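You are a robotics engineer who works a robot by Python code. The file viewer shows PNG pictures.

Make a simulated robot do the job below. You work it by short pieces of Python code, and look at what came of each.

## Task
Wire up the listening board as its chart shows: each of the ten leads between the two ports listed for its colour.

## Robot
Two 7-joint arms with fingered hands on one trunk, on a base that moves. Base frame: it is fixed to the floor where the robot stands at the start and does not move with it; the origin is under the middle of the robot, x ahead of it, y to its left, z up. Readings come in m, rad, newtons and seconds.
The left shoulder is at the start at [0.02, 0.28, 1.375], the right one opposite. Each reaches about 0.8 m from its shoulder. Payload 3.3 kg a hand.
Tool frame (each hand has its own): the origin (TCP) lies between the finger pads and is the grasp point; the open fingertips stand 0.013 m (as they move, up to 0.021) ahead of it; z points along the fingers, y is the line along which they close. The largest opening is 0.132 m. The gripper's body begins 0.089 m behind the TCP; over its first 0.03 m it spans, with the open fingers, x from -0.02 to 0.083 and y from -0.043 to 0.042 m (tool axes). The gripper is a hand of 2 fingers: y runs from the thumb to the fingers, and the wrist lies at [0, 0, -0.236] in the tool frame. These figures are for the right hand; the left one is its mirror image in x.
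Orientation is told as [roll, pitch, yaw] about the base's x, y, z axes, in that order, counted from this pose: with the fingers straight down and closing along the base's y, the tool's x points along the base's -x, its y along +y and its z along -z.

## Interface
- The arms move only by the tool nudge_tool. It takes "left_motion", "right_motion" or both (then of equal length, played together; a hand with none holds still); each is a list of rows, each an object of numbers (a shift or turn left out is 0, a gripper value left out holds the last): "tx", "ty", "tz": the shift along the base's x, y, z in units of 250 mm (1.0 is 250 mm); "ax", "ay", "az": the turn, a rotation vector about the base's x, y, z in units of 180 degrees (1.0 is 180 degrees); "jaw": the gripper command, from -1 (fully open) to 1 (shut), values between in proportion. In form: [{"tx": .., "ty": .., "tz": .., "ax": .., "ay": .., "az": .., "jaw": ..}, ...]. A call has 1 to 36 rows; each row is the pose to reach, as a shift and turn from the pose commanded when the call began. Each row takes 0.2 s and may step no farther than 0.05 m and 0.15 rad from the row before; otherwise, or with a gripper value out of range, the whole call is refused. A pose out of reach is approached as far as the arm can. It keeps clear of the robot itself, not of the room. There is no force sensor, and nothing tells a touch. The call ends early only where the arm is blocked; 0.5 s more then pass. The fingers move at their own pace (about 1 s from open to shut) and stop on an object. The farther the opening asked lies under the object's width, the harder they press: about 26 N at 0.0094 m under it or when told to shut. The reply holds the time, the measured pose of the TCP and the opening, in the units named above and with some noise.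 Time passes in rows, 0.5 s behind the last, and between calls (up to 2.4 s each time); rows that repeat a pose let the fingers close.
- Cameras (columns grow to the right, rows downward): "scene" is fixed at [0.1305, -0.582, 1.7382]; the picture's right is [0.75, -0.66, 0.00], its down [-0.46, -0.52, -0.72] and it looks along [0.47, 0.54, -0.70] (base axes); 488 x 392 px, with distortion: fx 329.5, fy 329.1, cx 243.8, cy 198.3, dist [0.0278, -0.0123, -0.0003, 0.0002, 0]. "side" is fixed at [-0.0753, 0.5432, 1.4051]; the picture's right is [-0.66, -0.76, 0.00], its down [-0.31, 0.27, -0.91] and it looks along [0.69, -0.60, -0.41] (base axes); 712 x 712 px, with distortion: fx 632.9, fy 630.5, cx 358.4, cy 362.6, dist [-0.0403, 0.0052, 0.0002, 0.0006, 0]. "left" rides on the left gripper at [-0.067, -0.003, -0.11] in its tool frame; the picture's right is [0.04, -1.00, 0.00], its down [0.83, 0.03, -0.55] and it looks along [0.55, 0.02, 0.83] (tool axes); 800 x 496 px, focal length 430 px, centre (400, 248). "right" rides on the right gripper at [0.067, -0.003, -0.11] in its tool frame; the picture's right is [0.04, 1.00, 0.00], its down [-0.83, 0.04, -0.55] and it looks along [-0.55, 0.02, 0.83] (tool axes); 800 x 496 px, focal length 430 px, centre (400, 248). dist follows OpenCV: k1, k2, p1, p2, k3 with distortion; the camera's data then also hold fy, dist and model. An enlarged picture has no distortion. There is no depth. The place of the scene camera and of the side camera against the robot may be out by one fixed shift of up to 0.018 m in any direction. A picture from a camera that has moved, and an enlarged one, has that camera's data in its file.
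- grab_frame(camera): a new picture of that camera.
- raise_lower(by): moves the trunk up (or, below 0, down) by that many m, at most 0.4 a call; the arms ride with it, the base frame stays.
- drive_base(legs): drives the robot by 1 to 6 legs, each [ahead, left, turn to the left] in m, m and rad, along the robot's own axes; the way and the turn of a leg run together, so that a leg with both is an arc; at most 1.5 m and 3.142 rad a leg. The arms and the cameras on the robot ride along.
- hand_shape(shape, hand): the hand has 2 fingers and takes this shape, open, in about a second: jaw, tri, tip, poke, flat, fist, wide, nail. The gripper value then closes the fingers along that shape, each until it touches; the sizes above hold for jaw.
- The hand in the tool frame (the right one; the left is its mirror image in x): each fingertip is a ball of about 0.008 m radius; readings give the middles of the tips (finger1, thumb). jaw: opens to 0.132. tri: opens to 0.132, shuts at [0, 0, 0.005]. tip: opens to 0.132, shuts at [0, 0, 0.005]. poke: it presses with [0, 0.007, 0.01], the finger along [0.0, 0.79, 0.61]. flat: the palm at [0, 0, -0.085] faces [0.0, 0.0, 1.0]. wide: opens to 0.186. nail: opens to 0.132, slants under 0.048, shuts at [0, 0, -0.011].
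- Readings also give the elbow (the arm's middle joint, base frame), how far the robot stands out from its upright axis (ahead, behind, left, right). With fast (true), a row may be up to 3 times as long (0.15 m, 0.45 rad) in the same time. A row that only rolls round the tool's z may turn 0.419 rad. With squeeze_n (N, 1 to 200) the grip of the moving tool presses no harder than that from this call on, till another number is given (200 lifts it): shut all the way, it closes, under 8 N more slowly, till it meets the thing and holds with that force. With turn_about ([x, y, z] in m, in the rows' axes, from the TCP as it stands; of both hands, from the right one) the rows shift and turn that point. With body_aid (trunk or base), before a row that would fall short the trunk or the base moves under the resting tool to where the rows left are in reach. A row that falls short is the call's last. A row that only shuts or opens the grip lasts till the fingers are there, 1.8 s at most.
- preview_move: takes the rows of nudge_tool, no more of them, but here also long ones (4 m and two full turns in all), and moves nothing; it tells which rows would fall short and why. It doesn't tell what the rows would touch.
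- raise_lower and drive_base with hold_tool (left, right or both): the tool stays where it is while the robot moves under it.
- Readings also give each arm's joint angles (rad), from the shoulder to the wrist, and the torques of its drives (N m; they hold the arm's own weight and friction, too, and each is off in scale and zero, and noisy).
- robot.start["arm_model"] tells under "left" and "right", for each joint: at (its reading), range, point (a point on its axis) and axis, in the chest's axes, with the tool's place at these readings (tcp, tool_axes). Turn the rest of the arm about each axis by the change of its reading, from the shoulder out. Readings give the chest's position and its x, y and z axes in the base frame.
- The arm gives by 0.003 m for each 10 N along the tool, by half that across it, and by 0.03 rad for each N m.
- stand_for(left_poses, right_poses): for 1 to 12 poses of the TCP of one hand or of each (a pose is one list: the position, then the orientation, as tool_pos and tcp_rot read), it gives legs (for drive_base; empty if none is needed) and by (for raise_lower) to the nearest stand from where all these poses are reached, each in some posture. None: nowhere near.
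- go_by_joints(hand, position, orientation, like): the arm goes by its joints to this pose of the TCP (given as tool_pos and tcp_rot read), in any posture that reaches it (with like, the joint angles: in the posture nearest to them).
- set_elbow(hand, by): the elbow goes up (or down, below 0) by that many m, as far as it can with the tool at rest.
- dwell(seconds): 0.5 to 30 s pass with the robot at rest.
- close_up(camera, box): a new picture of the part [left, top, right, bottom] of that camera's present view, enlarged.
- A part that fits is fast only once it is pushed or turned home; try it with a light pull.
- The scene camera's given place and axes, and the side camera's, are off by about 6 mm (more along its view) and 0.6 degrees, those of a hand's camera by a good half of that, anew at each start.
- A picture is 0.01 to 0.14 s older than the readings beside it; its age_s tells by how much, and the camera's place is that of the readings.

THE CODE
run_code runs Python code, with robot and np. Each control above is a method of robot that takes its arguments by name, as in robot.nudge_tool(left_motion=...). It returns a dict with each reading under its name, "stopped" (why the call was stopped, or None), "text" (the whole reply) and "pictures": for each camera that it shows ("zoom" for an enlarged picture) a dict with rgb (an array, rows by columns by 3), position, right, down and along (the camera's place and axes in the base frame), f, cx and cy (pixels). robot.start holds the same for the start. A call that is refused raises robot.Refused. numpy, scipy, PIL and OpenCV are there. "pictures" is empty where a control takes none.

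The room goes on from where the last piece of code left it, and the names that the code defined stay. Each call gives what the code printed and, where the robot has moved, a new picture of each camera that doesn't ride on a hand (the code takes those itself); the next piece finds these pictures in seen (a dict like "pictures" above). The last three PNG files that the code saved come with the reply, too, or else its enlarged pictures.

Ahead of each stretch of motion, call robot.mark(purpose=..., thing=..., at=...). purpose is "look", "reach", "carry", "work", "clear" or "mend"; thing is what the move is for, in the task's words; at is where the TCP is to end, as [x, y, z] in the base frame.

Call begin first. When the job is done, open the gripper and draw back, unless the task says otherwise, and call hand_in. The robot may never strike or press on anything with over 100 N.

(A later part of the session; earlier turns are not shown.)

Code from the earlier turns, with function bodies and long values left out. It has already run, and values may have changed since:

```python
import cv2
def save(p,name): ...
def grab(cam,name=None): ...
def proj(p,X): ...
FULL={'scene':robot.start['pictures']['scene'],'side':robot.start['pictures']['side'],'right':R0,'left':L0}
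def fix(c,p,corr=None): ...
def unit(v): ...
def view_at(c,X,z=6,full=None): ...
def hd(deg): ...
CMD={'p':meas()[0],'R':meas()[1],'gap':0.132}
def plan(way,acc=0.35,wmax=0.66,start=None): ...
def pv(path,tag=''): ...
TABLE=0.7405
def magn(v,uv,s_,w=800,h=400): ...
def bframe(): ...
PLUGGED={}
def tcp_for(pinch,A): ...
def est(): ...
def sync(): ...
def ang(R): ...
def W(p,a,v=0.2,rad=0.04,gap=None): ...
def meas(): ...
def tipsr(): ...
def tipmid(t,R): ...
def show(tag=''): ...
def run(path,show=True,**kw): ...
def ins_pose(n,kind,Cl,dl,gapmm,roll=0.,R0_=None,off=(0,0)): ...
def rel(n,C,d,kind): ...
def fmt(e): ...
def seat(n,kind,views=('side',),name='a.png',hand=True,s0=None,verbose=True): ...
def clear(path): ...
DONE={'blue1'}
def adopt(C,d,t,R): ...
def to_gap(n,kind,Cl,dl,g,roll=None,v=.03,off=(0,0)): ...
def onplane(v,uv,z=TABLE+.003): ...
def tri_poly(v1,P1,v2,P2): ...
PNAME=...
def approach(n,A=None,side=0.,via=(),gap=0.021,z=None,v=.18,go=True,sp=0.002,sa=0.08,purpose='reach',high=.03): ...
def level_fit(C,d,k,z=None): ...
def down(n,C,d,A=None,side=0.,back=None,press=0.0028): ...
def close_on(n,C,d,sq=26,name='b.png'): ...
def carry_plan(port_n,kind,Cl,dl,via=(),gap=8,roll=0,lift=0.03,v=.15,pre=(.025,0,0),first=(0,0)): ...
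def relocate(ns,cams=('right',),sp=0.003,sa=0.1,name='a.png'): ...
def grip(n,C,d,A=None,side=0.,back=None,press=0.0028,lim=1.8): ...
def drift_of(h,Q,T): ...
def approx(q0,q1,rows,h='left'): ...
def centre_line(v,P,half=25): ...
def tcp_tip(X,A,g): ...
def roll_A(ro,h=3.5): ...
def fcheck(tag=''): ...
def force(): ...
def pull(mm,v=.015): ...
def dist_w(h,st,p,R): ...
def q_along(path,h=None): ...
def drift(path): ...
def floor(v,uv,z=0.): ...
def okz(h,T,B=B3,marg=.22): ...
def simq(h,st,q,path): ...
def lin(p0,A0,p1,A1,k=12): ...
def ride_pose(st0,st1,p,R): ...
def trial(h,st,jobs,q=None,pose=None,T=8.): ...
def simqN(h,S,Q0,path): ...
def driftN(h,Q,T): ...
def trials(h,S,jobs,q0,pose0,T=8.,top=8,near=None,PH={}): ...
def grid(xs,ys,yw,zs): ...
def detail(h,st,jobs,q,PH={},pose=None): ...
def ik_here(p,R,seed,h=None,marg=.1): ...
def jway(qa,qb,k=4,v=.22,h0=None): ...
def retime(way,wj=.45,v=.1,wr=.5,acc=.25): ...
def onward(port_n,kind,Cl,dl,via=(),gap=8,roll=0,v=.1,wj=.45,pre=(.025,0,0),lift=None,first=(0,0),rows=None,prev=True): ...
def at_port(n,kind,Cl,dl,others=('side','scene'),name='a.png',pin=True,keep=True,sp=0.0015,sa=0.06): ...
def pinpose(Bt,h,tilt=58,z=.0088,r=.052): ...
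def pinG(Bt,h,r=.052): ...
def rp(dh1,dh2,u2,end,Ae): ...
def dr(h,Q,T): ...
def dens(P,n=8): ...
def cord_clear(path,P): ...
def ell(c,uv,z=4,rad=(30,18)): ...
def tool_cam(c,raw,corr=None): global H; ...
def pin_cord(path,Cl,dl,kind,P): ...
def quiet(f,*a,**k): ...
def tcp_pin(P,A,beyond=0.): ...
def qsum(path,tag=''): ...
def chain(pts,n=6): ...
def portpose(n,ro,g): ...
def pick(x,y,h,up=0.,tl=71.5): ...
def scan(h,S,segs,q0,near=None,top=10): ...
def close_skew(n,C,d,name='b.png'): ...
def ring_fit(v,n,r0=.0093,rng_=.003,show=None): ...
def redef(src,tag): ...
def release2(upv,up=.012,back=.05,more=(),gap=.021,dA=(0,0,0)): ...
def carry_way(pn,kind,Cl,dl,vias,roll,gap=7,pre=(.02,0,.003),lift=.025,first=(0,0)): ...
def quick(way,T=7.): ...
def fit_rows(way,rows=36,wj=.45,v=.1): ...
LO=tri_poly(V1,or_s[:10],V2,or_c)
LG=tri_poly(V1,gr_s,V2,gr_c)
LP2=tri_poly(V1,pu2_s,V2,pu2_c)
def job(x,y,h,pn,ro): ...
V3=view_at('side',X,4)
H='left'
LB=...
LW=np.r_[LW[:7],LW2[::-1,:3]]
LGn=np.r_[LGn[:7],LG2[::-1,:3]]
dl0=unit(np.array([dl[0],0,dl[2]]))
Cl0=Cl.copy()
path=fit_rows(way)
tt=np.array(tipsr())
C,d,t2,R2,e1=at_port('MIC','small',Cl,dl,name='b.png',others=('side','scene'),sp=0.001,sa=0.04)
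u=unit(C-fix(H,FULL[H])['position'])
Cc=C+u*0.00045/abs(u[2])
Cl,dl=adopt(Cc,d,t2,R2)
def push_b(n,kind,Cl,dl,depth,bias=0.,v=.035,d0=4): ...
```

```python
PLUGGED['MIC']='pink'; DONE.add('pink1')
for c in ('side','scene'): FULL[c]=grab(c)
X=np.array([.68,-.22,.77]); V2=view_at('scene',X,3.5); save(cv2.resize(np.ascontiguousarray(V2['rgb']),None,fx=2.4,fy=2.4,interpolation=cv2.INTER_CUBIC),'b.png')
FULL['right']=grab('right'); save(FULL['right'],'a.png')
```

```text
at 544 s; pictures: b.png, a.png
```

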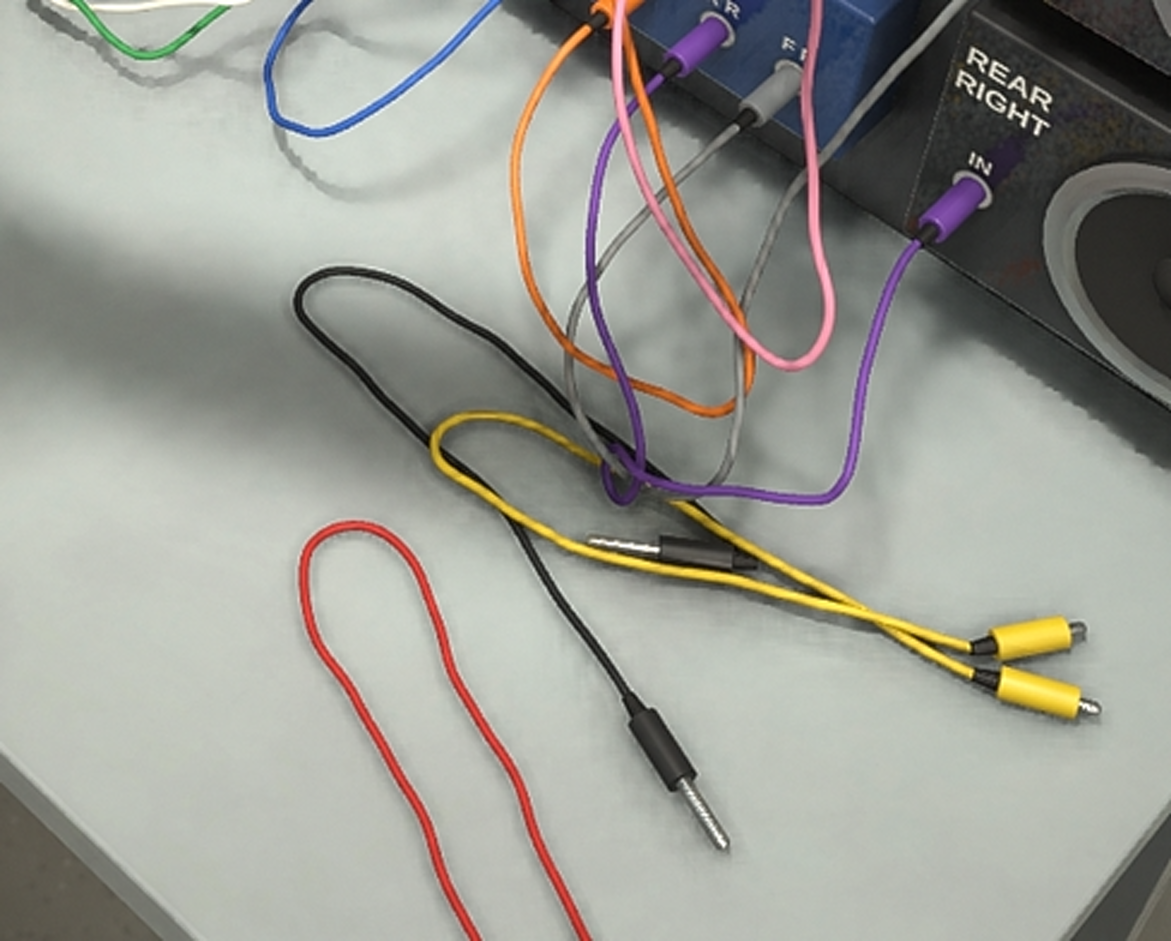

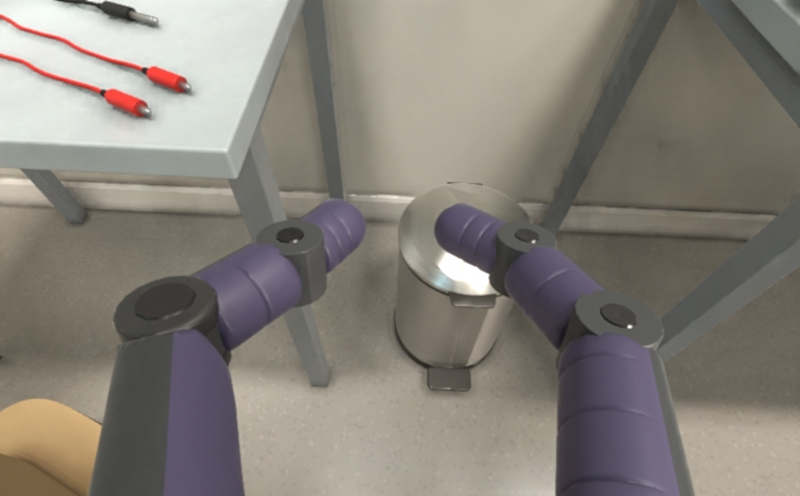

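```python
f_=lambda L,z=TABLE+.002: np.array([onplane(V2,np.array(q)/2.4,z) for q in L])
YC=f_([(975,676),(900,635),(830,590),(740,540),(680,505),(600,465),(540,430),(500,416),(465,417),(440,432),(436,455),(460,480),(510,512),(570,548),(640,568),(740,583),(840,608),(900,625),(972,646)],TABLE+.004)
KC=f_([(630,695),(590,640),(550,585),(520,525),(470,470),(420,430),(360,370),(310,325),(297,298),(315,277),(350,270),(410,288),(490,335),(560,400),(620,445),(690,500),(745,560)])
RC=f_([(475,940),(425,820),(360,710),(315,635),(303,570),(320,535),(355,524),(395,540),(425,590),(450,680),(515,775),(545,860),(585,940)])
print(YC.round(3)); print(KC.round(3)); print(RC.round(3))
# orange lower strand from the earlier side picture and this scene picture
Vs=None
for k_ in ('V3',): pass
or2_s=[(460,253),(490,285),(530,330),(590,357),(660,370),(710,368)]
print(tri_poly(V3,or2_s,V2,np.array([(590,28),(545,80),(518,150),(522,250),(540,315),(572,350)])/2.4).round(3))
```

```text
[[ 0.74  -0.375  0.744]
 [ 0.733 -0.344  0.744]
 [ 0.728 -0.312  0.744]
 [ 0.719 -0.273  0.744]
 [ 0.713 -0.246  0.744]
 [ 0.703 -0.21   0.744]
 [ 0.696 -0.181  0.744]
 [ 0.689 -0.165  0.744]
 [ 0.677 -0.156  0.744]
 [ 0.664 -0.154  0.744]
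 [ 0.654 -0.161  0.744]
 [ 0.653 -0.176  0.744]
 [ 0.657 -0.201  0.744]
 [ 0.663 -0.229  0.744]
 [ 0.678 -0.255  0.744]
 [ 0.703 -0.286  0.744]
 [ 0.724 -0.32   0.744]
 [ 0.736 -0.341  0.744]
 [ 0.75  -0.366  0.744]]
[[ 0.633 -0.29   0.742]
 [ 0.639 -0.263  0.742]
 [ 0.645 -0.235  0.742]
 [ 0.657 -0.207  0.742]
 [ 0.661 -0.175  0.742]
 [ 0.659 -0.147  0.742]
 [ 0.662 -0.108  0.742]
 [ 0.662 -0.076  0.742]
 [ 0.668 -0.061  0.742]
 [ 0.682 -0.058  0.742]
 [ 0.697 -0.066  0.742]
 [ 0.71  -0.09   0.742]
 [ 0.718 -0.132  0.742]
 [ 0.715 -0.176  0.742]
 [ 0.718 -0.208  0.742]
 [ 0.719 -0.246  0.742]
 [ 0.714 -0.28   0.742]]
[[ 0.514 -0.319  0.742]
 [ 0.534 -0.273  0.742]
 [ 0.548 -0.224  0.742]
 [ 0.557 -0.188  0.742]
 [ 0.574 -0.163  0.742]
 [ 0.591 -0.156  0.742]
 [ 0.606 -0.162  0.742]
 [ 0.613 -0.178  0.742]
 [ 0.605 -0.203  0.742]
 [ 0.584 -0.238  0.742]
 [ 0.574 -0.283  0.742]
 [ 0.557 -0.314  0.742]
 [ 0.545 -0.345  0.742]]
[[ 0.81  -0.092  0.842  0.001]
 [ 0.782 -0.094  0.831  0.   ]
 [ 0.756 -0.104  0.813  0.   ]
 [ 0.726 -0.136  0.799  0.   ]
 [ 0.709 -0.163  0.795  0.   ]
 [ 0.714 -0.178  0.781  0.007]]
at 544 s; pictures: none, as the robot has not moved
```

```python
LO=LO[:,:3]; LG=LG[:,:3]
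LO2=np.array([(0.81,-0.092,0.842),(0.782,-0.094,0.831),(0.756,-0.104,0.813),(0.726,-0.136,0.799),(0.709,-0.163,0.795),(0.708,-0.20,0.795),(0.722,-0.249,0.806)])
LPk=np.array([(0.81,-0.125,0.967),(0.775,-0.135,0.95),(0.75,-0.17,0.915),(0.74,-0.25,0.87),(0.78,-0.24,0.93),(0.812,-0.18,1.06)])
LP2=LP2[:,:3]; ALL=dict(W=LW,Gn=LGn,B=LB,O=LO,O2=LO2,G=LG,P2=LP2,Pk=LPk)
def loops_clear(path,skip=()): return {k:cord_clear(path,L)[:3] for k,L in ALL.items() if k not in skip and cord_clear(path[::3]+path[-1:],L)[0]<40}
Gy=np.array([.692,-.171,TABLE+.0084]); Ay=[-62,66,0]
ph=tcp_for(Gy-.006*hd(Ay[0])+[0,0,.016],Ay)
def rel_path(more,gap=.032,shift=.003,up=.015,back=.05,dA=(0,0,0)):
    b,M=bframe(); t,R=est(); A=ang(CMD['R']); lag=(CMD['p']-t)@M[0]; p0=CMD['p']-max(0,lag-0.0007)*M[0]; sh=shift*CMD['R'][:,1]
    path=[(p0,CMD['R'],0.0),(p0+sh*.5,CMD['R'],gap),(p0+sh,CMD['R'],gap)]; p0=p0+sh; upv=unit(CMD['R'][:,0]*(1 if H=='right' else -1)-M[0]*(CMD['R'][:,0]*(1 if H=='right' else -1))@M[0]*0)
    path+=plan([W(p0-.015*M[0]+[0,0,.25*up],A,v=.05,rad=.008),W(p0-back*M[0]+[0,0,up],A+dA,v=.08,rad=.02)]+list(more),start=dict(p=p0,R=CMD['R'],gap=gap)); print('lag',round(lag*1000,1),clear(path[1:])); return path
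for v1,v2 in [(((.70,-.16,1.03),[-22,76,0]),((.655,-.125,.87),[-55,70,0])),(((.69,-.15,1.02),[-28,74,0]),((.65,-.12,.86),[-58,68,0]))]:
    more=[W(*v1,v=.2,rad=.05,gap=.02),W(*v2,v=.2,rad=.04,gap=.013),W(ph-.02*hd(Ay[0])+[0,0,.02],Ay,v=.15,rad=.02),W(ph,Ay,v=.08)]
    path=rel_path(more,dA=np.array([-3,2,0])); qsum(path); print(loops_clear(path[6:])); pv(path)
```

```text
lag 3.9 {'board': (8.5, 'T0', 0), 'table': (16.3, 'T0', 18), 'plugs': (4.0, 'F0', 'MIC', 0)}
 20 err 0.3 min [ 0.48  0.04 -1.01  0.99 -0.47 -1.6   2.3 ] max [ 1.42  0.78 -0.56  2.1   0.02 -0.08  2.66] end [ 0.6   0.59 -0.72  1.4  -0.45 -0.08  2.3 ]
{'O2': (15.7, 'F0', 11), 'Pk': (28.1, 'F0', 0)}
 20 every row is in reach
lag 3.9 {'board': (8.5, 'T0', 0), 'table': (16.3, 'T0', 18), 'plugs': (4.0, 'F0', 'MIC', 0)}
 20 err 0.3 min [ 0.34  0.04 -1.    0.99 -1.17 -1.6   1.77] max [ 1.42  0.4   0.2   2.11  0.02 -0.4   2.66] end [ 0.44  0.17  0.08  1.3  -0.95 -0.4   1.77]
{'O2': (15.8, 'F0', 12), 'Pk': (29.1, 'F0', 0)}
 20 every row is in reach
at 544 s; pictures: scene, side
```

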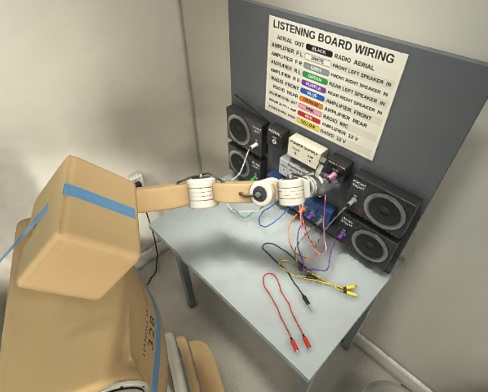

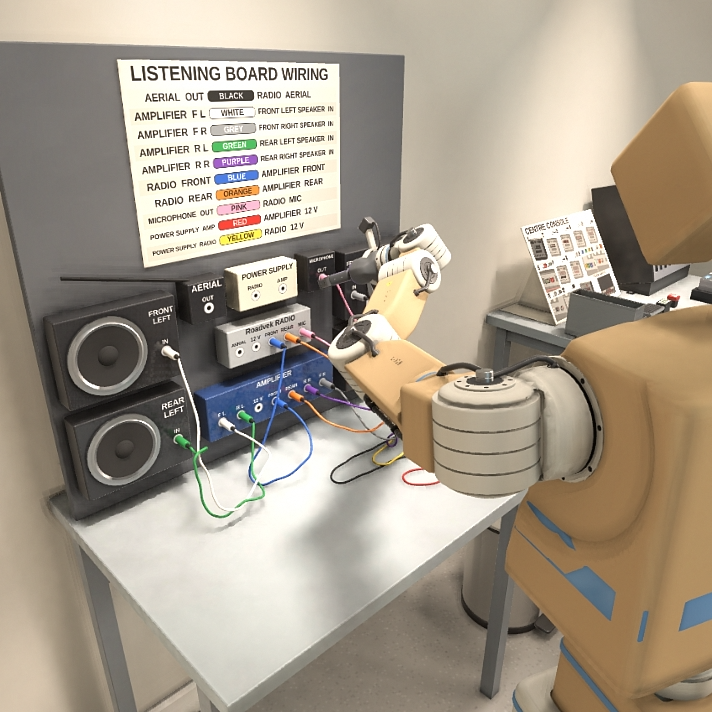

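```python
v1,v2=((.70,-.16,1.03),[-22,76,0]),((.655,-.125,.87),[-55,70,0])
more=[W(*v1,v=.2,rad=.05,gap=.02),W(*v2,v=.2,rad=.04,gap=.013),W(ph-.02*hd(Ay[0])+[0,0,.02],Ay,v=.15,rad=.02),W(ph,Ay,v=.08)]
path=rel_path(more,dA=np.array([-3,2,0]))
robot.mark(purpose='clear',thing='pink lead, plug in the microphone',at=[float(x) for x in path[7][0]]); 
k=7; 
robot.mark(purpose='reach',thing='yellow lead, cord',at=[float(x) for x in tcp_for(Gy,Ay)]); run(path)
for c in ('side','scene'): FULL[c]=grab(c)
seat('MIC','small',views=('side','scene'),hand=False,name='c.png'); t,R=show(); save(FULL['left'],'a.png')
w=view_at('scene',Gy,6); save(magn(w,proj(w,Gy),2,800,600),'b.png')
```

```text
lag 3.9 {'board': (8.5, 'T0', 0), 'table': (16.3, 'T0', 18), 'plugs': (4.0, 'F0', 'MIC', 0)}
t 548.7 rows 20 at [ 0.688 -0.161  0.766] [-62.1  65.9   0.2] err [0.2 0.4 0.2] gap 0.012 q [ 0.52  0.52 -0.54  1.41 -0.57 -0.14  2.2 ]
MIC stands out by mm [-0.7, -0.3]
 pic [ 0.688 -0.162  0.765] [-62.1  65.9   0.2] err [ 0.7 -0.4 -1.2] tips [[14.9, 5.1], [-14.7, 5.5]]
at 549 s; pictures: scene, side, c.png, a.png, b.png
```

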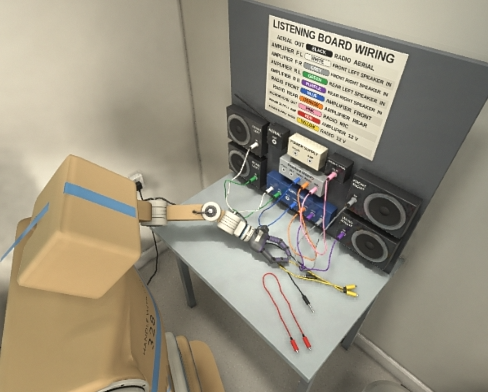

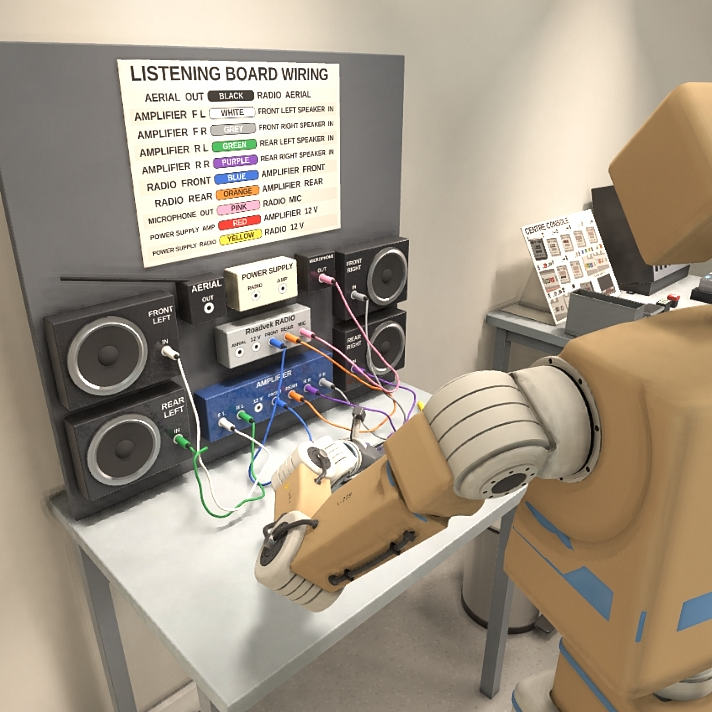

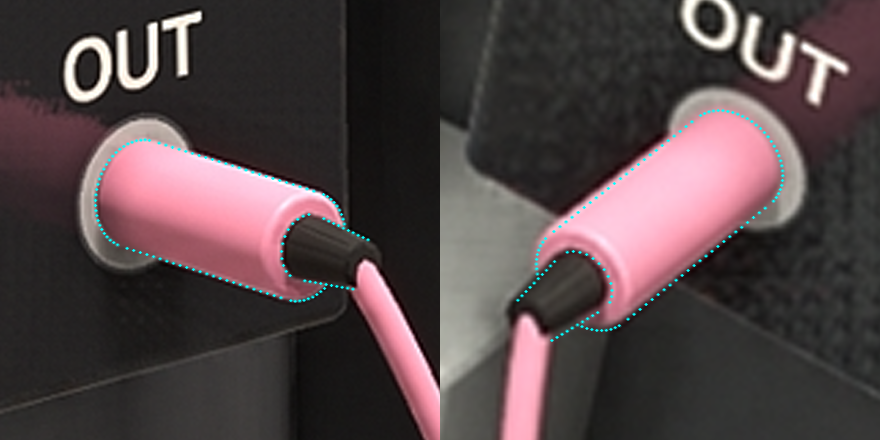

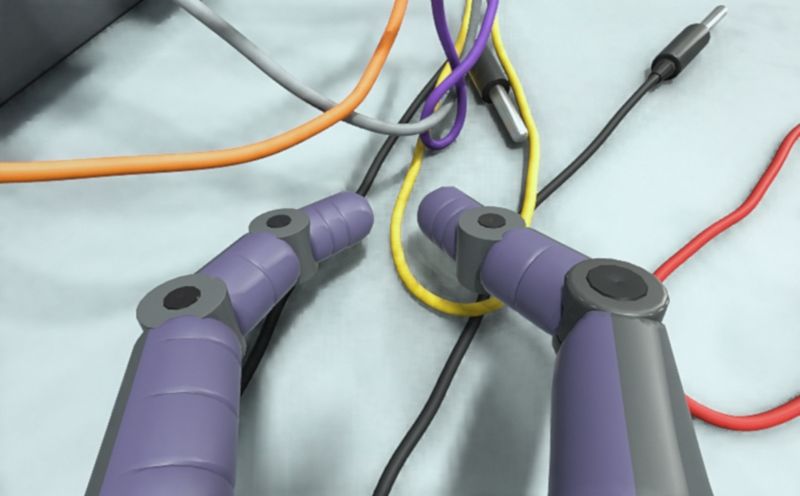

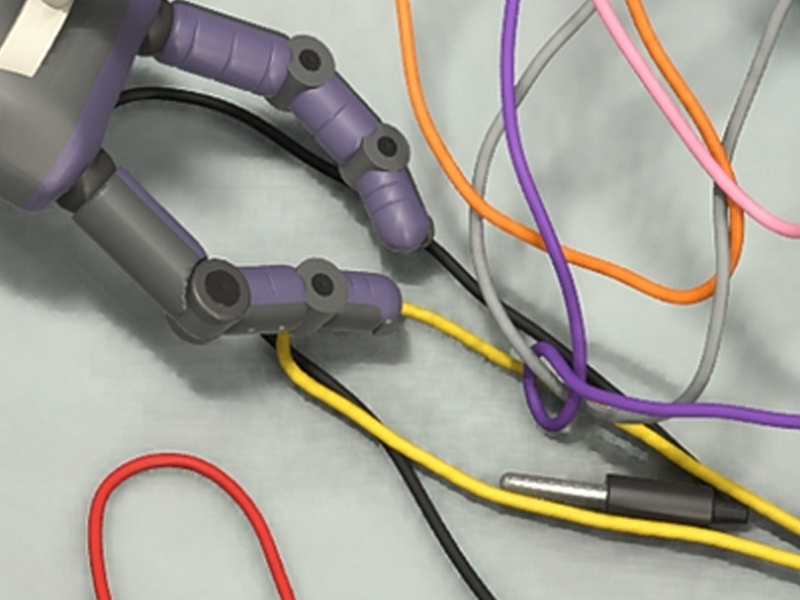

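```python
vL=fix('left',FULL['left']); m=magn(w,proj(w,Gy),2,800,600)
ys=[(421,143),(415,165),(402,200),(397,230),(398,258),(408,283),(430,302),(460,310),(495,305)]
print(tri_poly(vL,ys,m,[(405,310),(430,318),(450,328),(500,358)]).round(4))
print(tri_poly(vL,[(495,305),(520,270),(526,220),(532,170),(530,125),(515,80),(500,40)],m,[(283,340),(287,370),(320,395),(380,430),(460,478),(540,508)]).round(4))
for z in (.002,.006): print(np.array([onplane(vL,q,TABLE+z) for q in ys]).round(4))
print('black',np.array([onplane(vL,q,TABLE+.002) for q in [(392,140),(363,190),(280,305),(250,375),(475,325),(440,390),(545,200)]]).round(4))
print(TABLE,tipmid(t,R))
```

```text
[[ 0.694 -0.172  0.742  0.   ]
 [ 0.697 -0.179  0.743  0.   ]
 [ 0.699 -0.185  0.743  0.   ]
 [ 0.702 -0.202  0.743  0.   ]]
[[ 0.652 -0.161  0.755  0.   ]
 [ 0.654 -0.163  0.74   0.   ]
 [ 0.651 -0.178  0.746  0.   ]
 [ 0.656 -0.197  0.746  0.   ]
 [ 0.662 -0.223  0.745  0.   ]
 [ 0.671 -0.245  0.746  0.   ]]
[[ 0.706 -0.217  0.742]
 [ 0.703 -0.205  0.742]
 [ 0.7   -0.187  0.742]
 [ 0.695 -0.174  0.742]
 [ 0.69  -0.164  0.742]
 [ 0.682 -0.157  0.742]
 [ 0.673 -0.154  0.742]
 [ 0.663 -0.155  0.742]
 [ 0.654 -0.162  0.742]]
[[ 0.704 -0.213  0.746]
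 [ 0.701 -0.202  0.746]
 [ 0.698 -0.184  0.746]
 [ 0.694 -0.172  0.746]
 [ 0.688 -0.162  0.746]
 [ 0.681 -0.155  0.746]
 [ 0.672 -0.152  0.746]
 [ 0.663 -0.154  0.746]
 [ 0.654 -0.16   0.746]]
black [[ 0.718 -0.214  0.742]
 [ 0.716 -0.185  0.742]
 [ 0.716 -0.132  0.742]
 [ 0.711 -0.109  0.742]
 [ 0.657 -0.153  0.742]
 [ 0.658 -0.13   0.742]
 [ 0.652 -0.21   0.742]]
0.7396986631160416 [ 0.691 -0.166  0.762]
at 549 s; pictures: none, as the robot has not moved
```

```python
sync(); Gy=np.array([.6945,-.1735,TABLE+.0084-.0028]); Ay=[-64,66,0]; p1=tcp_for(Gy,Ay)
path=plan([W(p1+[0,0,.010],Ay,v=.05,rad=.005,gap=.009),W(p1,Ay,v=.025)]); run(path); t,R=show(); print(tipmid(t,R),tipmid(*meas()))
save(view_at('left',Gy,2.5),'a.png')
run([(CMD['p'],CMD['R'],0.0)]*3,squeeze_n=14); t,R=show(); save(view_at('left',Gy,2.5),'b.png')
```

```text
t 549.8 rows 4 at [ 0.694 -0.17   0.751] [-63.5  66.1  -0.3] err [ 0.6 -0.7  3.6] gap 0.0092 q [ 0.56  0.49 -0.56  1.28 -0.57 -0.06  2.14]
 pic [ 0.694 -0.169  0.751] [-63.6  66.2  -0.3] err [0.7 0.4 3.5] tips [[12.7, 5.5], [-13.1, 5.4]]
[ 0.696 -0.173  0.749] [ 0.696 -0.174  0.749]
t 550.9 rows 3 at [ 0.693 -0.171  0.75 ] [-63.7  66.1  -0.4] err [ 0.  -1.5  2.6] gap 0.0001 q [ 0.56  0.48 -0.56  1.28 -0.57 -0.06  2.14]
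 pic [ 0.692 -0.169  0.75 ] [-63.7  66.3  -0.3] err [-1.2 -0.1  2.2] tips [[3.0, 3.4], [-5.3, 3.5]]
at 551 s; pictures: scene, side, a.png, b.png
```

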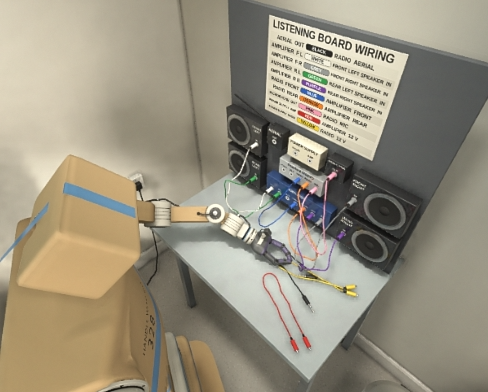

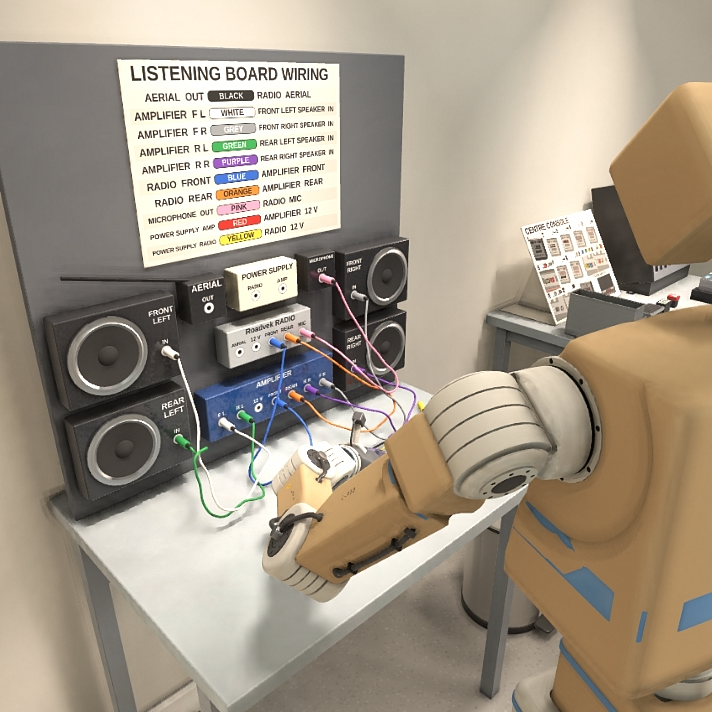

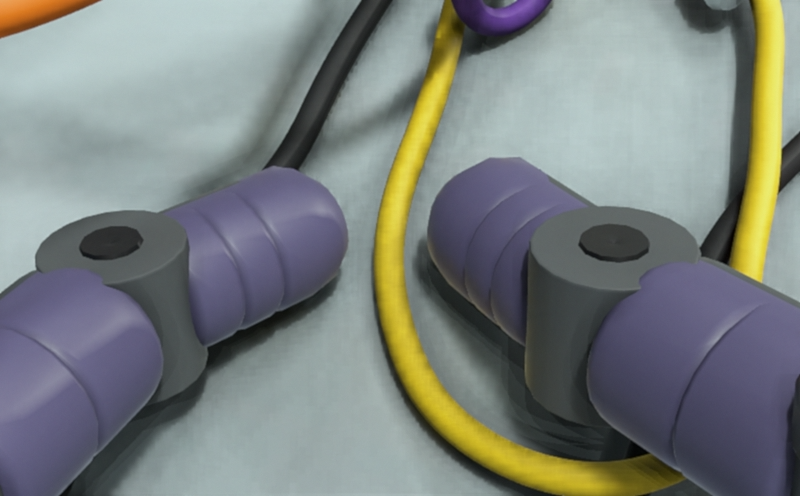

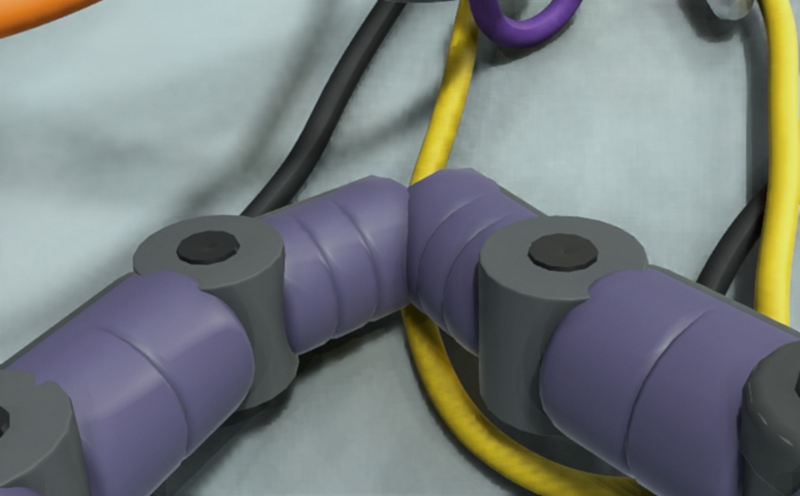

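```python
robot.mark(purpose='work',thing='yellow lead, drawn out from under the loops',at=[.47,.17,.77])
path=plan([W(CMD['p']+[0,0,.007],Ay,v=.02,rad=.002),W(CMD['p']+[-.003,.002,.02],Ay,v=.04)]); run(path); t,R=show(); save(FULL['left'],'a.png')
FULL['scene']=grab('scene'); w=view_at('scene',Gy,6); save(magn(w,proj(w,Gy),2,800,600),'b.png')
```

```text
t 552.9 rows 4 at [ 0.691 -0.165  0.768] [-63.6  65.9  -0.3] err [0.6 1.7 1. ] gap 0.0001 q [ 0.56  0.53 -0.57  1.38 -0.58 -0.11  2.22]
 pic [ 0.69  -0.166  0.768] [-63.6  66.   -0.3] err [-0.4  0.7  0.2] tips [[3.0, 3.4], [-4.0, 4.8]]
at 553 s; pictures: scene, side, a.png, b.png
```

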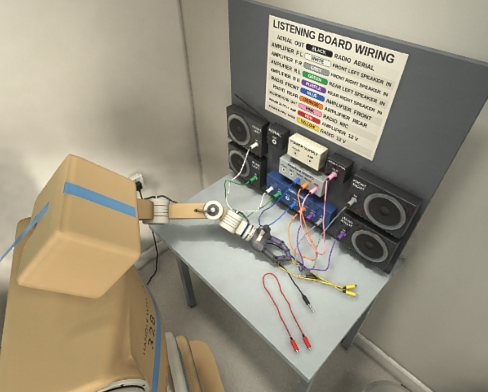

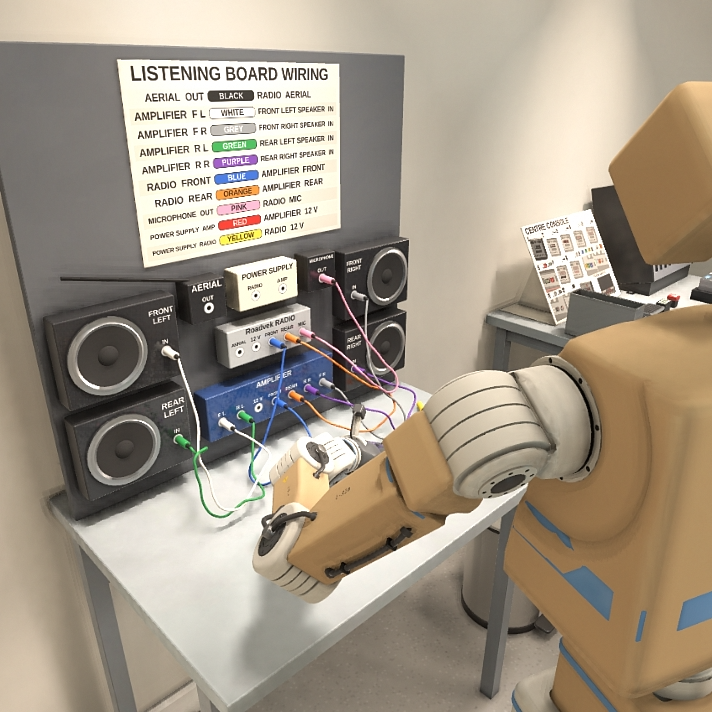

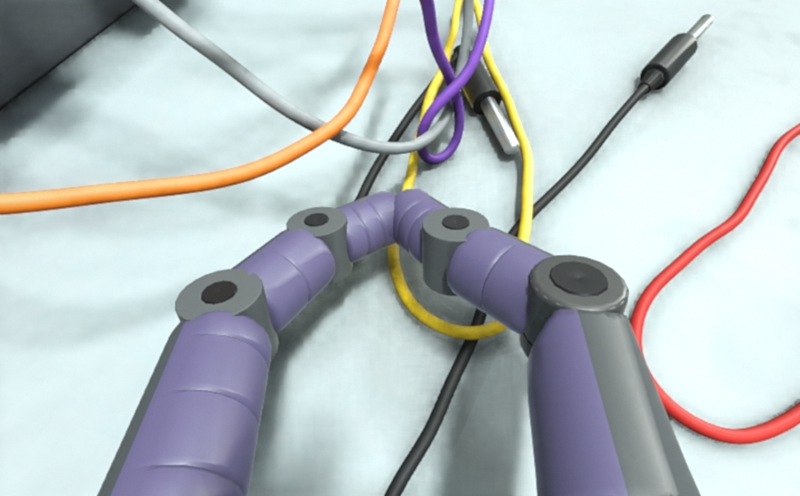

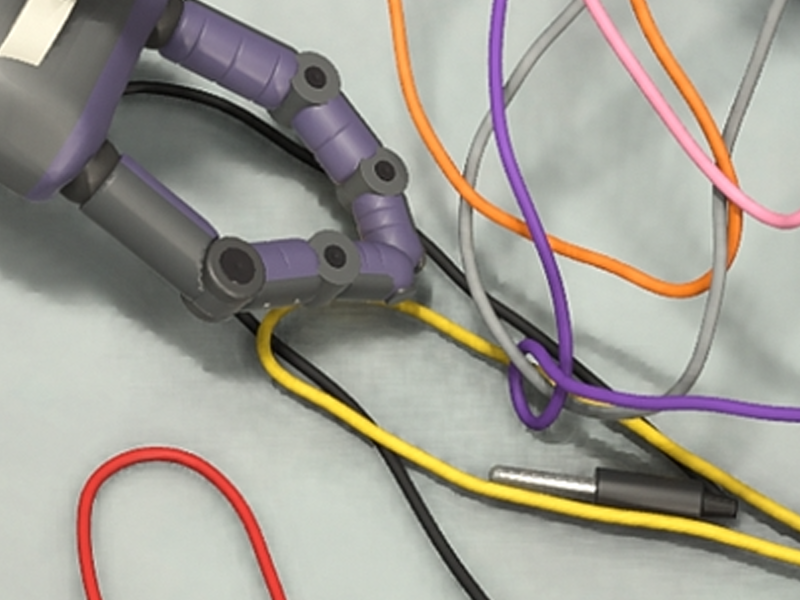

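```python
vL=view_at('left',np.array([.656,-.195,.746]),3); save(vL,'a.png'); m=magn(w,proj(w,Gy),2,800,600); vf=fix('left',FULL['left'])
print(tri_poly(vf,[(500,325),(520,280),(524,235),(527,200),(527,160),(518,125),(505,90)],m,[(265,345),(278,375),(320,400),(375,432),(420,458),(470,484)]).round(4))
print('black',np.array([onplane(vf,q,TABLE+.002) for q in [(468,345),(440,398),(480,315),(538,208),(565,180),(600,135)]]).round(4))
print('black sc',np.array([onplane(m,q,TABLE+.002) for q in [(250,322),(285,352),(330,385),(360,412),(388,452),(410,490)]]).round(4))
```

```text
[[ 0.651 -0.16   0.749  0.   ]
 [ 0.651 -0.166  0.741  0.   ]
 [ 0.651 -0.182  0.745  0.   ]
 [ 0.656 -0.2    0.746  0.   ]
 [ 0.659 -0.215  0.745  0.   ]
 [ 0.664 -0.23   0.745  0.   ]]
black [[ 0.658 -0.151  0.742]
 [ 0.66  -0.132  0.742]
 [ 0.658 -0.162  0.742]
 [ 0.653 -0.211  0.742]
 [ 0.648 -0.229  0.742]
 [ 0.64  -0.259  0.742]]
black sc [[ 0.657 -0.148  0.742]
 [ 0.658 -0.162  0.742]
 [ 0.659 -0.179  0.742]
 [ 0.659 -0.191  0.742]
 [ 0.656 -0.206  0.742]
 [ 0.651 -0.219  0.742]]
at 553 s; pictures: a.png
```

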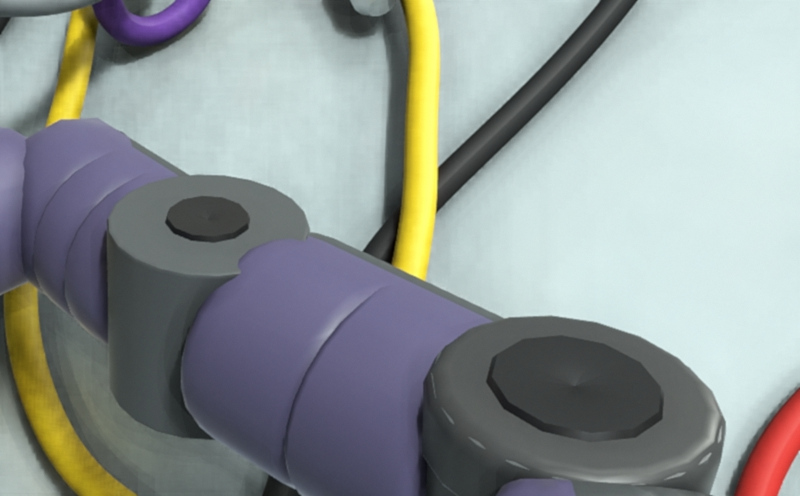

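```python
sync(); Gy=np.array([.656,-.2005,TABLE+.0078]); Ay=[-77,71,0]; p1=tcp_for(Gy,Ay)
path=plan([W(p1+[0,0,.016],Ay,v=.07,rad=.008,gap=.01),W(p1,Ay,v=.03)]); path=[(p_,R_,.01) for p_,R_,g in path]; print(clear(path),loops_clear(path)); pv(path)
robot.mark(purpose='reach',thing='yellow lead, cord',at=[float(x) for x in p1]); run(path); t,R=show(); print(tipmid(t,R),tipmid(*meas()))
save(view_at('left',Gy,2.5),'a.png')
```

```text
{'board': (130.0, 'F1', 0), 'table': (-0.3, 'T0', 7), 'plugs': (101.7, 'F1', 'A_REAR', 0)} {'O2': (13.0, 'F1', 0), 'P2': (34.8, 'F0', 4)}
 8 every row is in reach
t 554.8 rows 8 at [ 0.656 -0.197  0.749] [-77.2  70.9   0.2] err [ 0.5 -0.8 -0.2] gap 0.0096 q [ 0.65  0.47 -0.67  1.12 -0.67  0.22  2.03]
 pic [ 0.654 -0.198  0.749] [-77.1  71.    0.3] err [-1.1 -2.  -0.6] tips [[12.5, 4.7], [-12.9, 4.9]]
[ 0.655 -0.202  0.747] [ 0.657 -0.201  0.748]
at 555 s; pictures: scene, side, a.png
```

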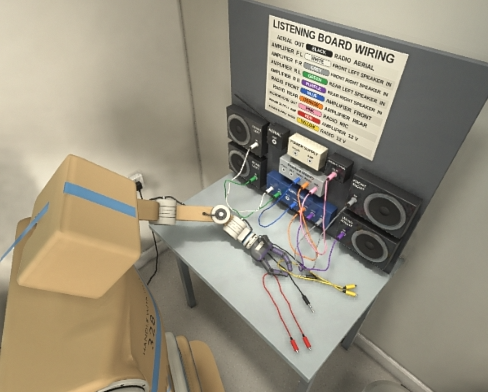

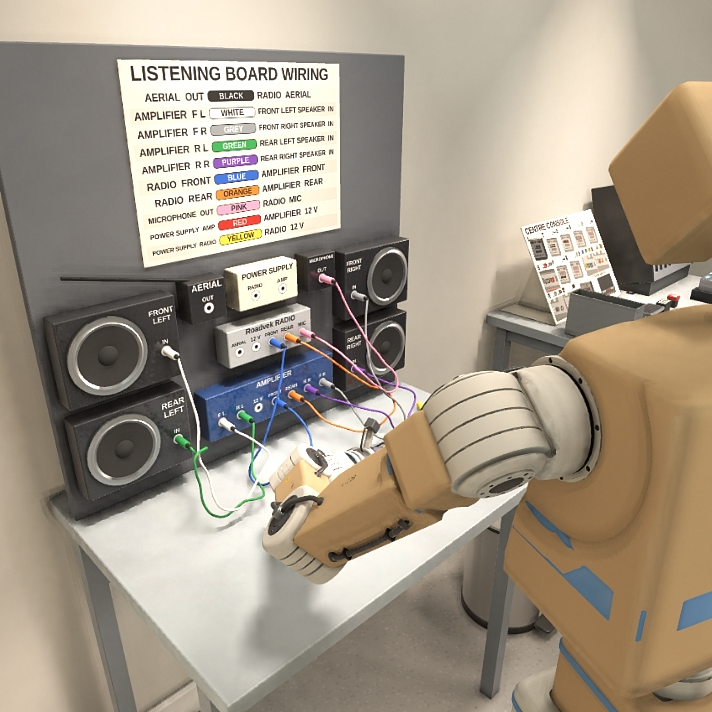

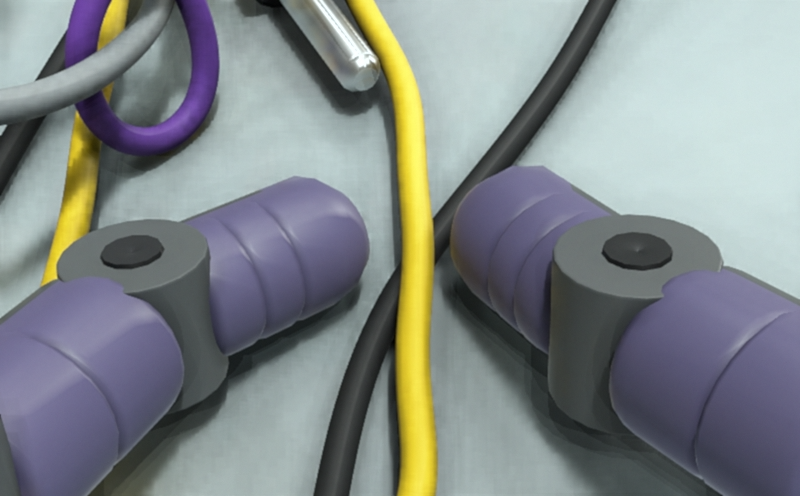

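```python
run([(CMD['p'],CMD['R'],0.0)]*2,squeeze_n=6); t,R=show(); save(view_at('left',Gy,2.5),'a.png')
robot.mark(purpose='work',thing='yellow lead, drawn out from under the loops',at=[.47,.17,.77])
path=plan([W(CMD['p']+[0,0,.008],Ay,v=.025,rad=.003),W(CMD['p']+[-.012,.014,.028],Ay,v=.05)]); run(path); t,R=show(); save(FULL['left'],'b.png')
FULL['scene']=grab('scene'); w=view_at('scene',Gy,4.5); save(magn(w,proj(w,Gy),2,900,700),'c.png')
```

```text
t 555.7 rows 2 at [ 0.656 -0.196  0.75 ] [-77.2  70.9   0.2] err [ 0.1 -0.7  0.3] gap 0.0 q [ 0.65  0.47 -0.67  1.12 -0.67  0.22  2.03]
 pic [ 0.654 -0.198  0.749] [-77.1  71.    0.2] err [-1.3 -2.1 -0.3] tips [[8.0, 7.3], [-9.6, 7.4]]
t 557.5 rows 5 at [ 0.643 -0.183  0.776] [-77.1  70.7   0.2] err [-0.5 -1.2 -1. ] gap 0.0 q [ 0.58  0.55 -0.6   1.34 -0.7   0.13  2.12]
 pic [ 0.643 -0.184  0.776] [-77.   70.8   0.3] err [-0.7 -2.6 -1.2] tips [[7.7, 6.9], [-8.5, 5.5]]
at 558 s; pictures: scene, side, a.png, b.png, c.png
```

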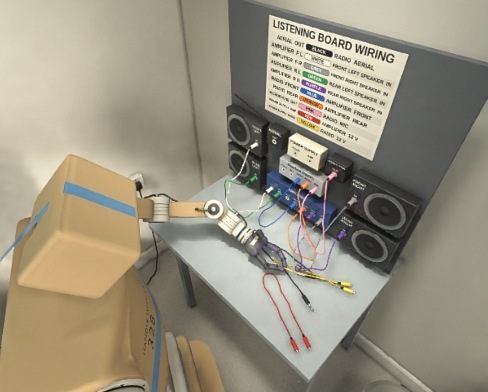

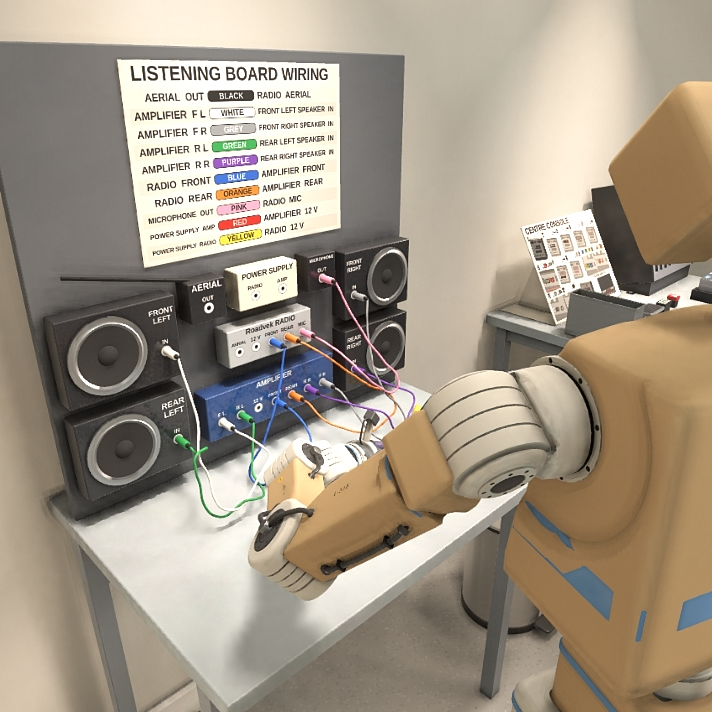

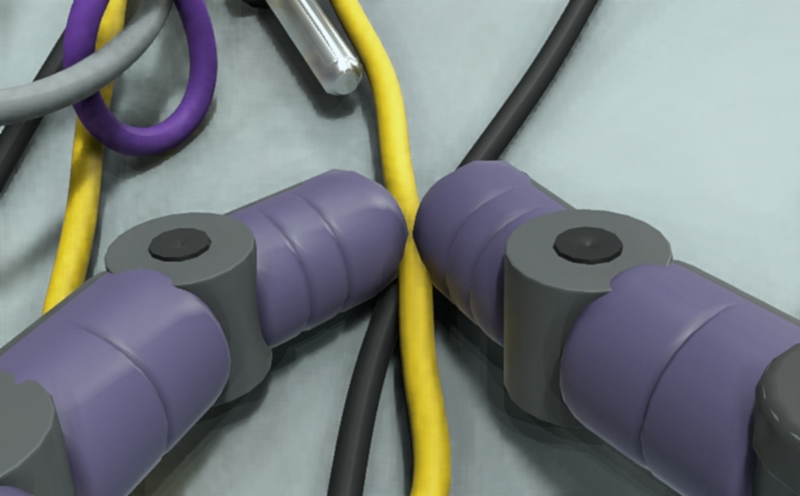

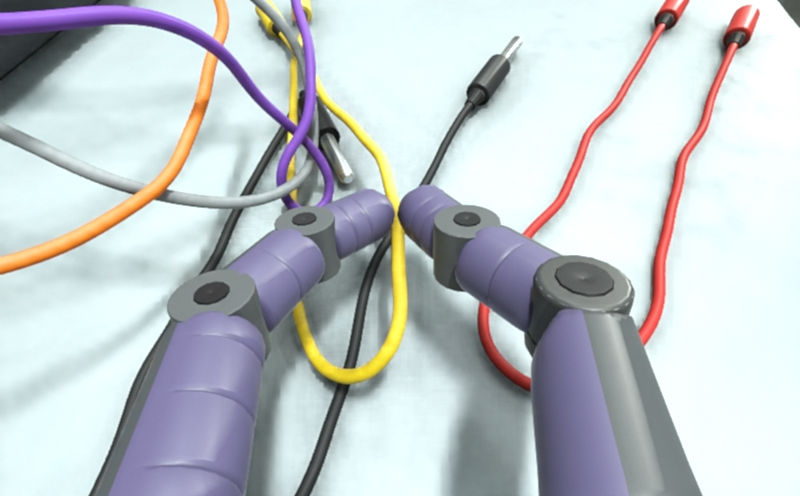

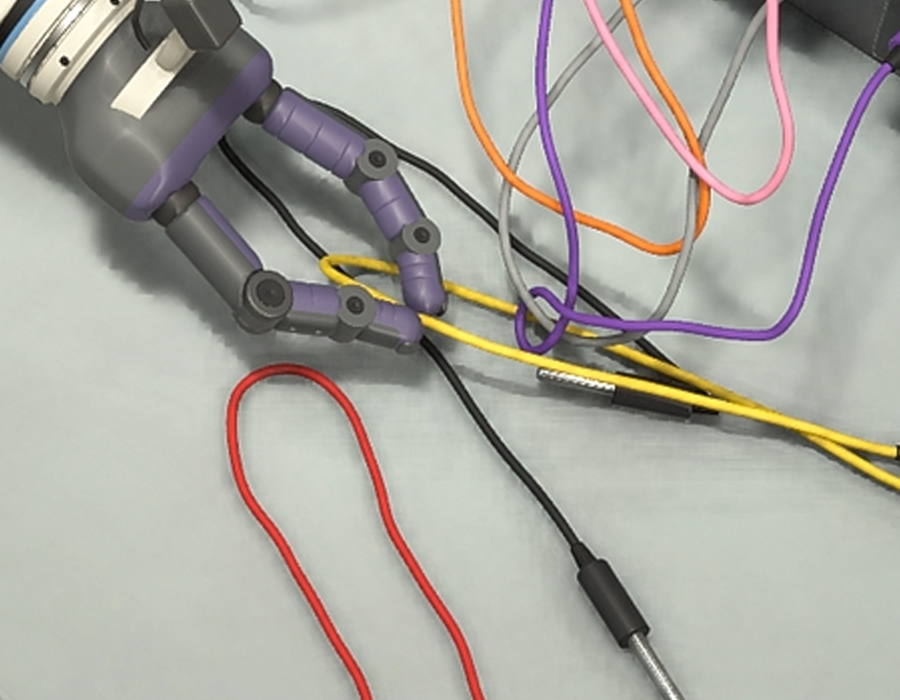

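```python
A1=[-62,71,0]; path=plan([W(tcp_pin((.565,-.085,.795),A1),A1,v=.07)]); qsum(path); print(loops_clear(path))
if pv(path):
    run(path); t,R=show(); save(FULL['left'],'b.png'); FULL['scene']=grab('scene'); w=view_at('scene',np.array([.65,-.2,.75]),3.5); save(magn(w,(244,196),2,976,784),'c.png')
```

```text
11 err 0.2 min [-0.06  0.55 -0.6   1.34 -0.7  -0.13  2.12] max [ 0.58  0.8  -0.32  2.02 -0.37  0.13  2.26] end [-0.06  0.8  -0.32  2.02 -0.37 -0.13  2.26]
{'O2': (30.9, 'F1', 0)}
 11 every row is in reach
t 561.0 rows 11 at [ 0.564 -0.082  0.797] [-62.3  71.    0.2] err [ 1.1 -1.7  0. ] gap 0.0 q [-0.06  0.82 -0.33  2.03 -0.36 -0.13  2.26]
 pic [ 0.564 -0.082  0.796] [-62.2  71.    0.3] err [ 0.8 -1.8 -0.5] tips [[7.7, 6.9], [-8.5, 5.5]]
at 562 s; pictures: scene, side, b.png, c.png
```

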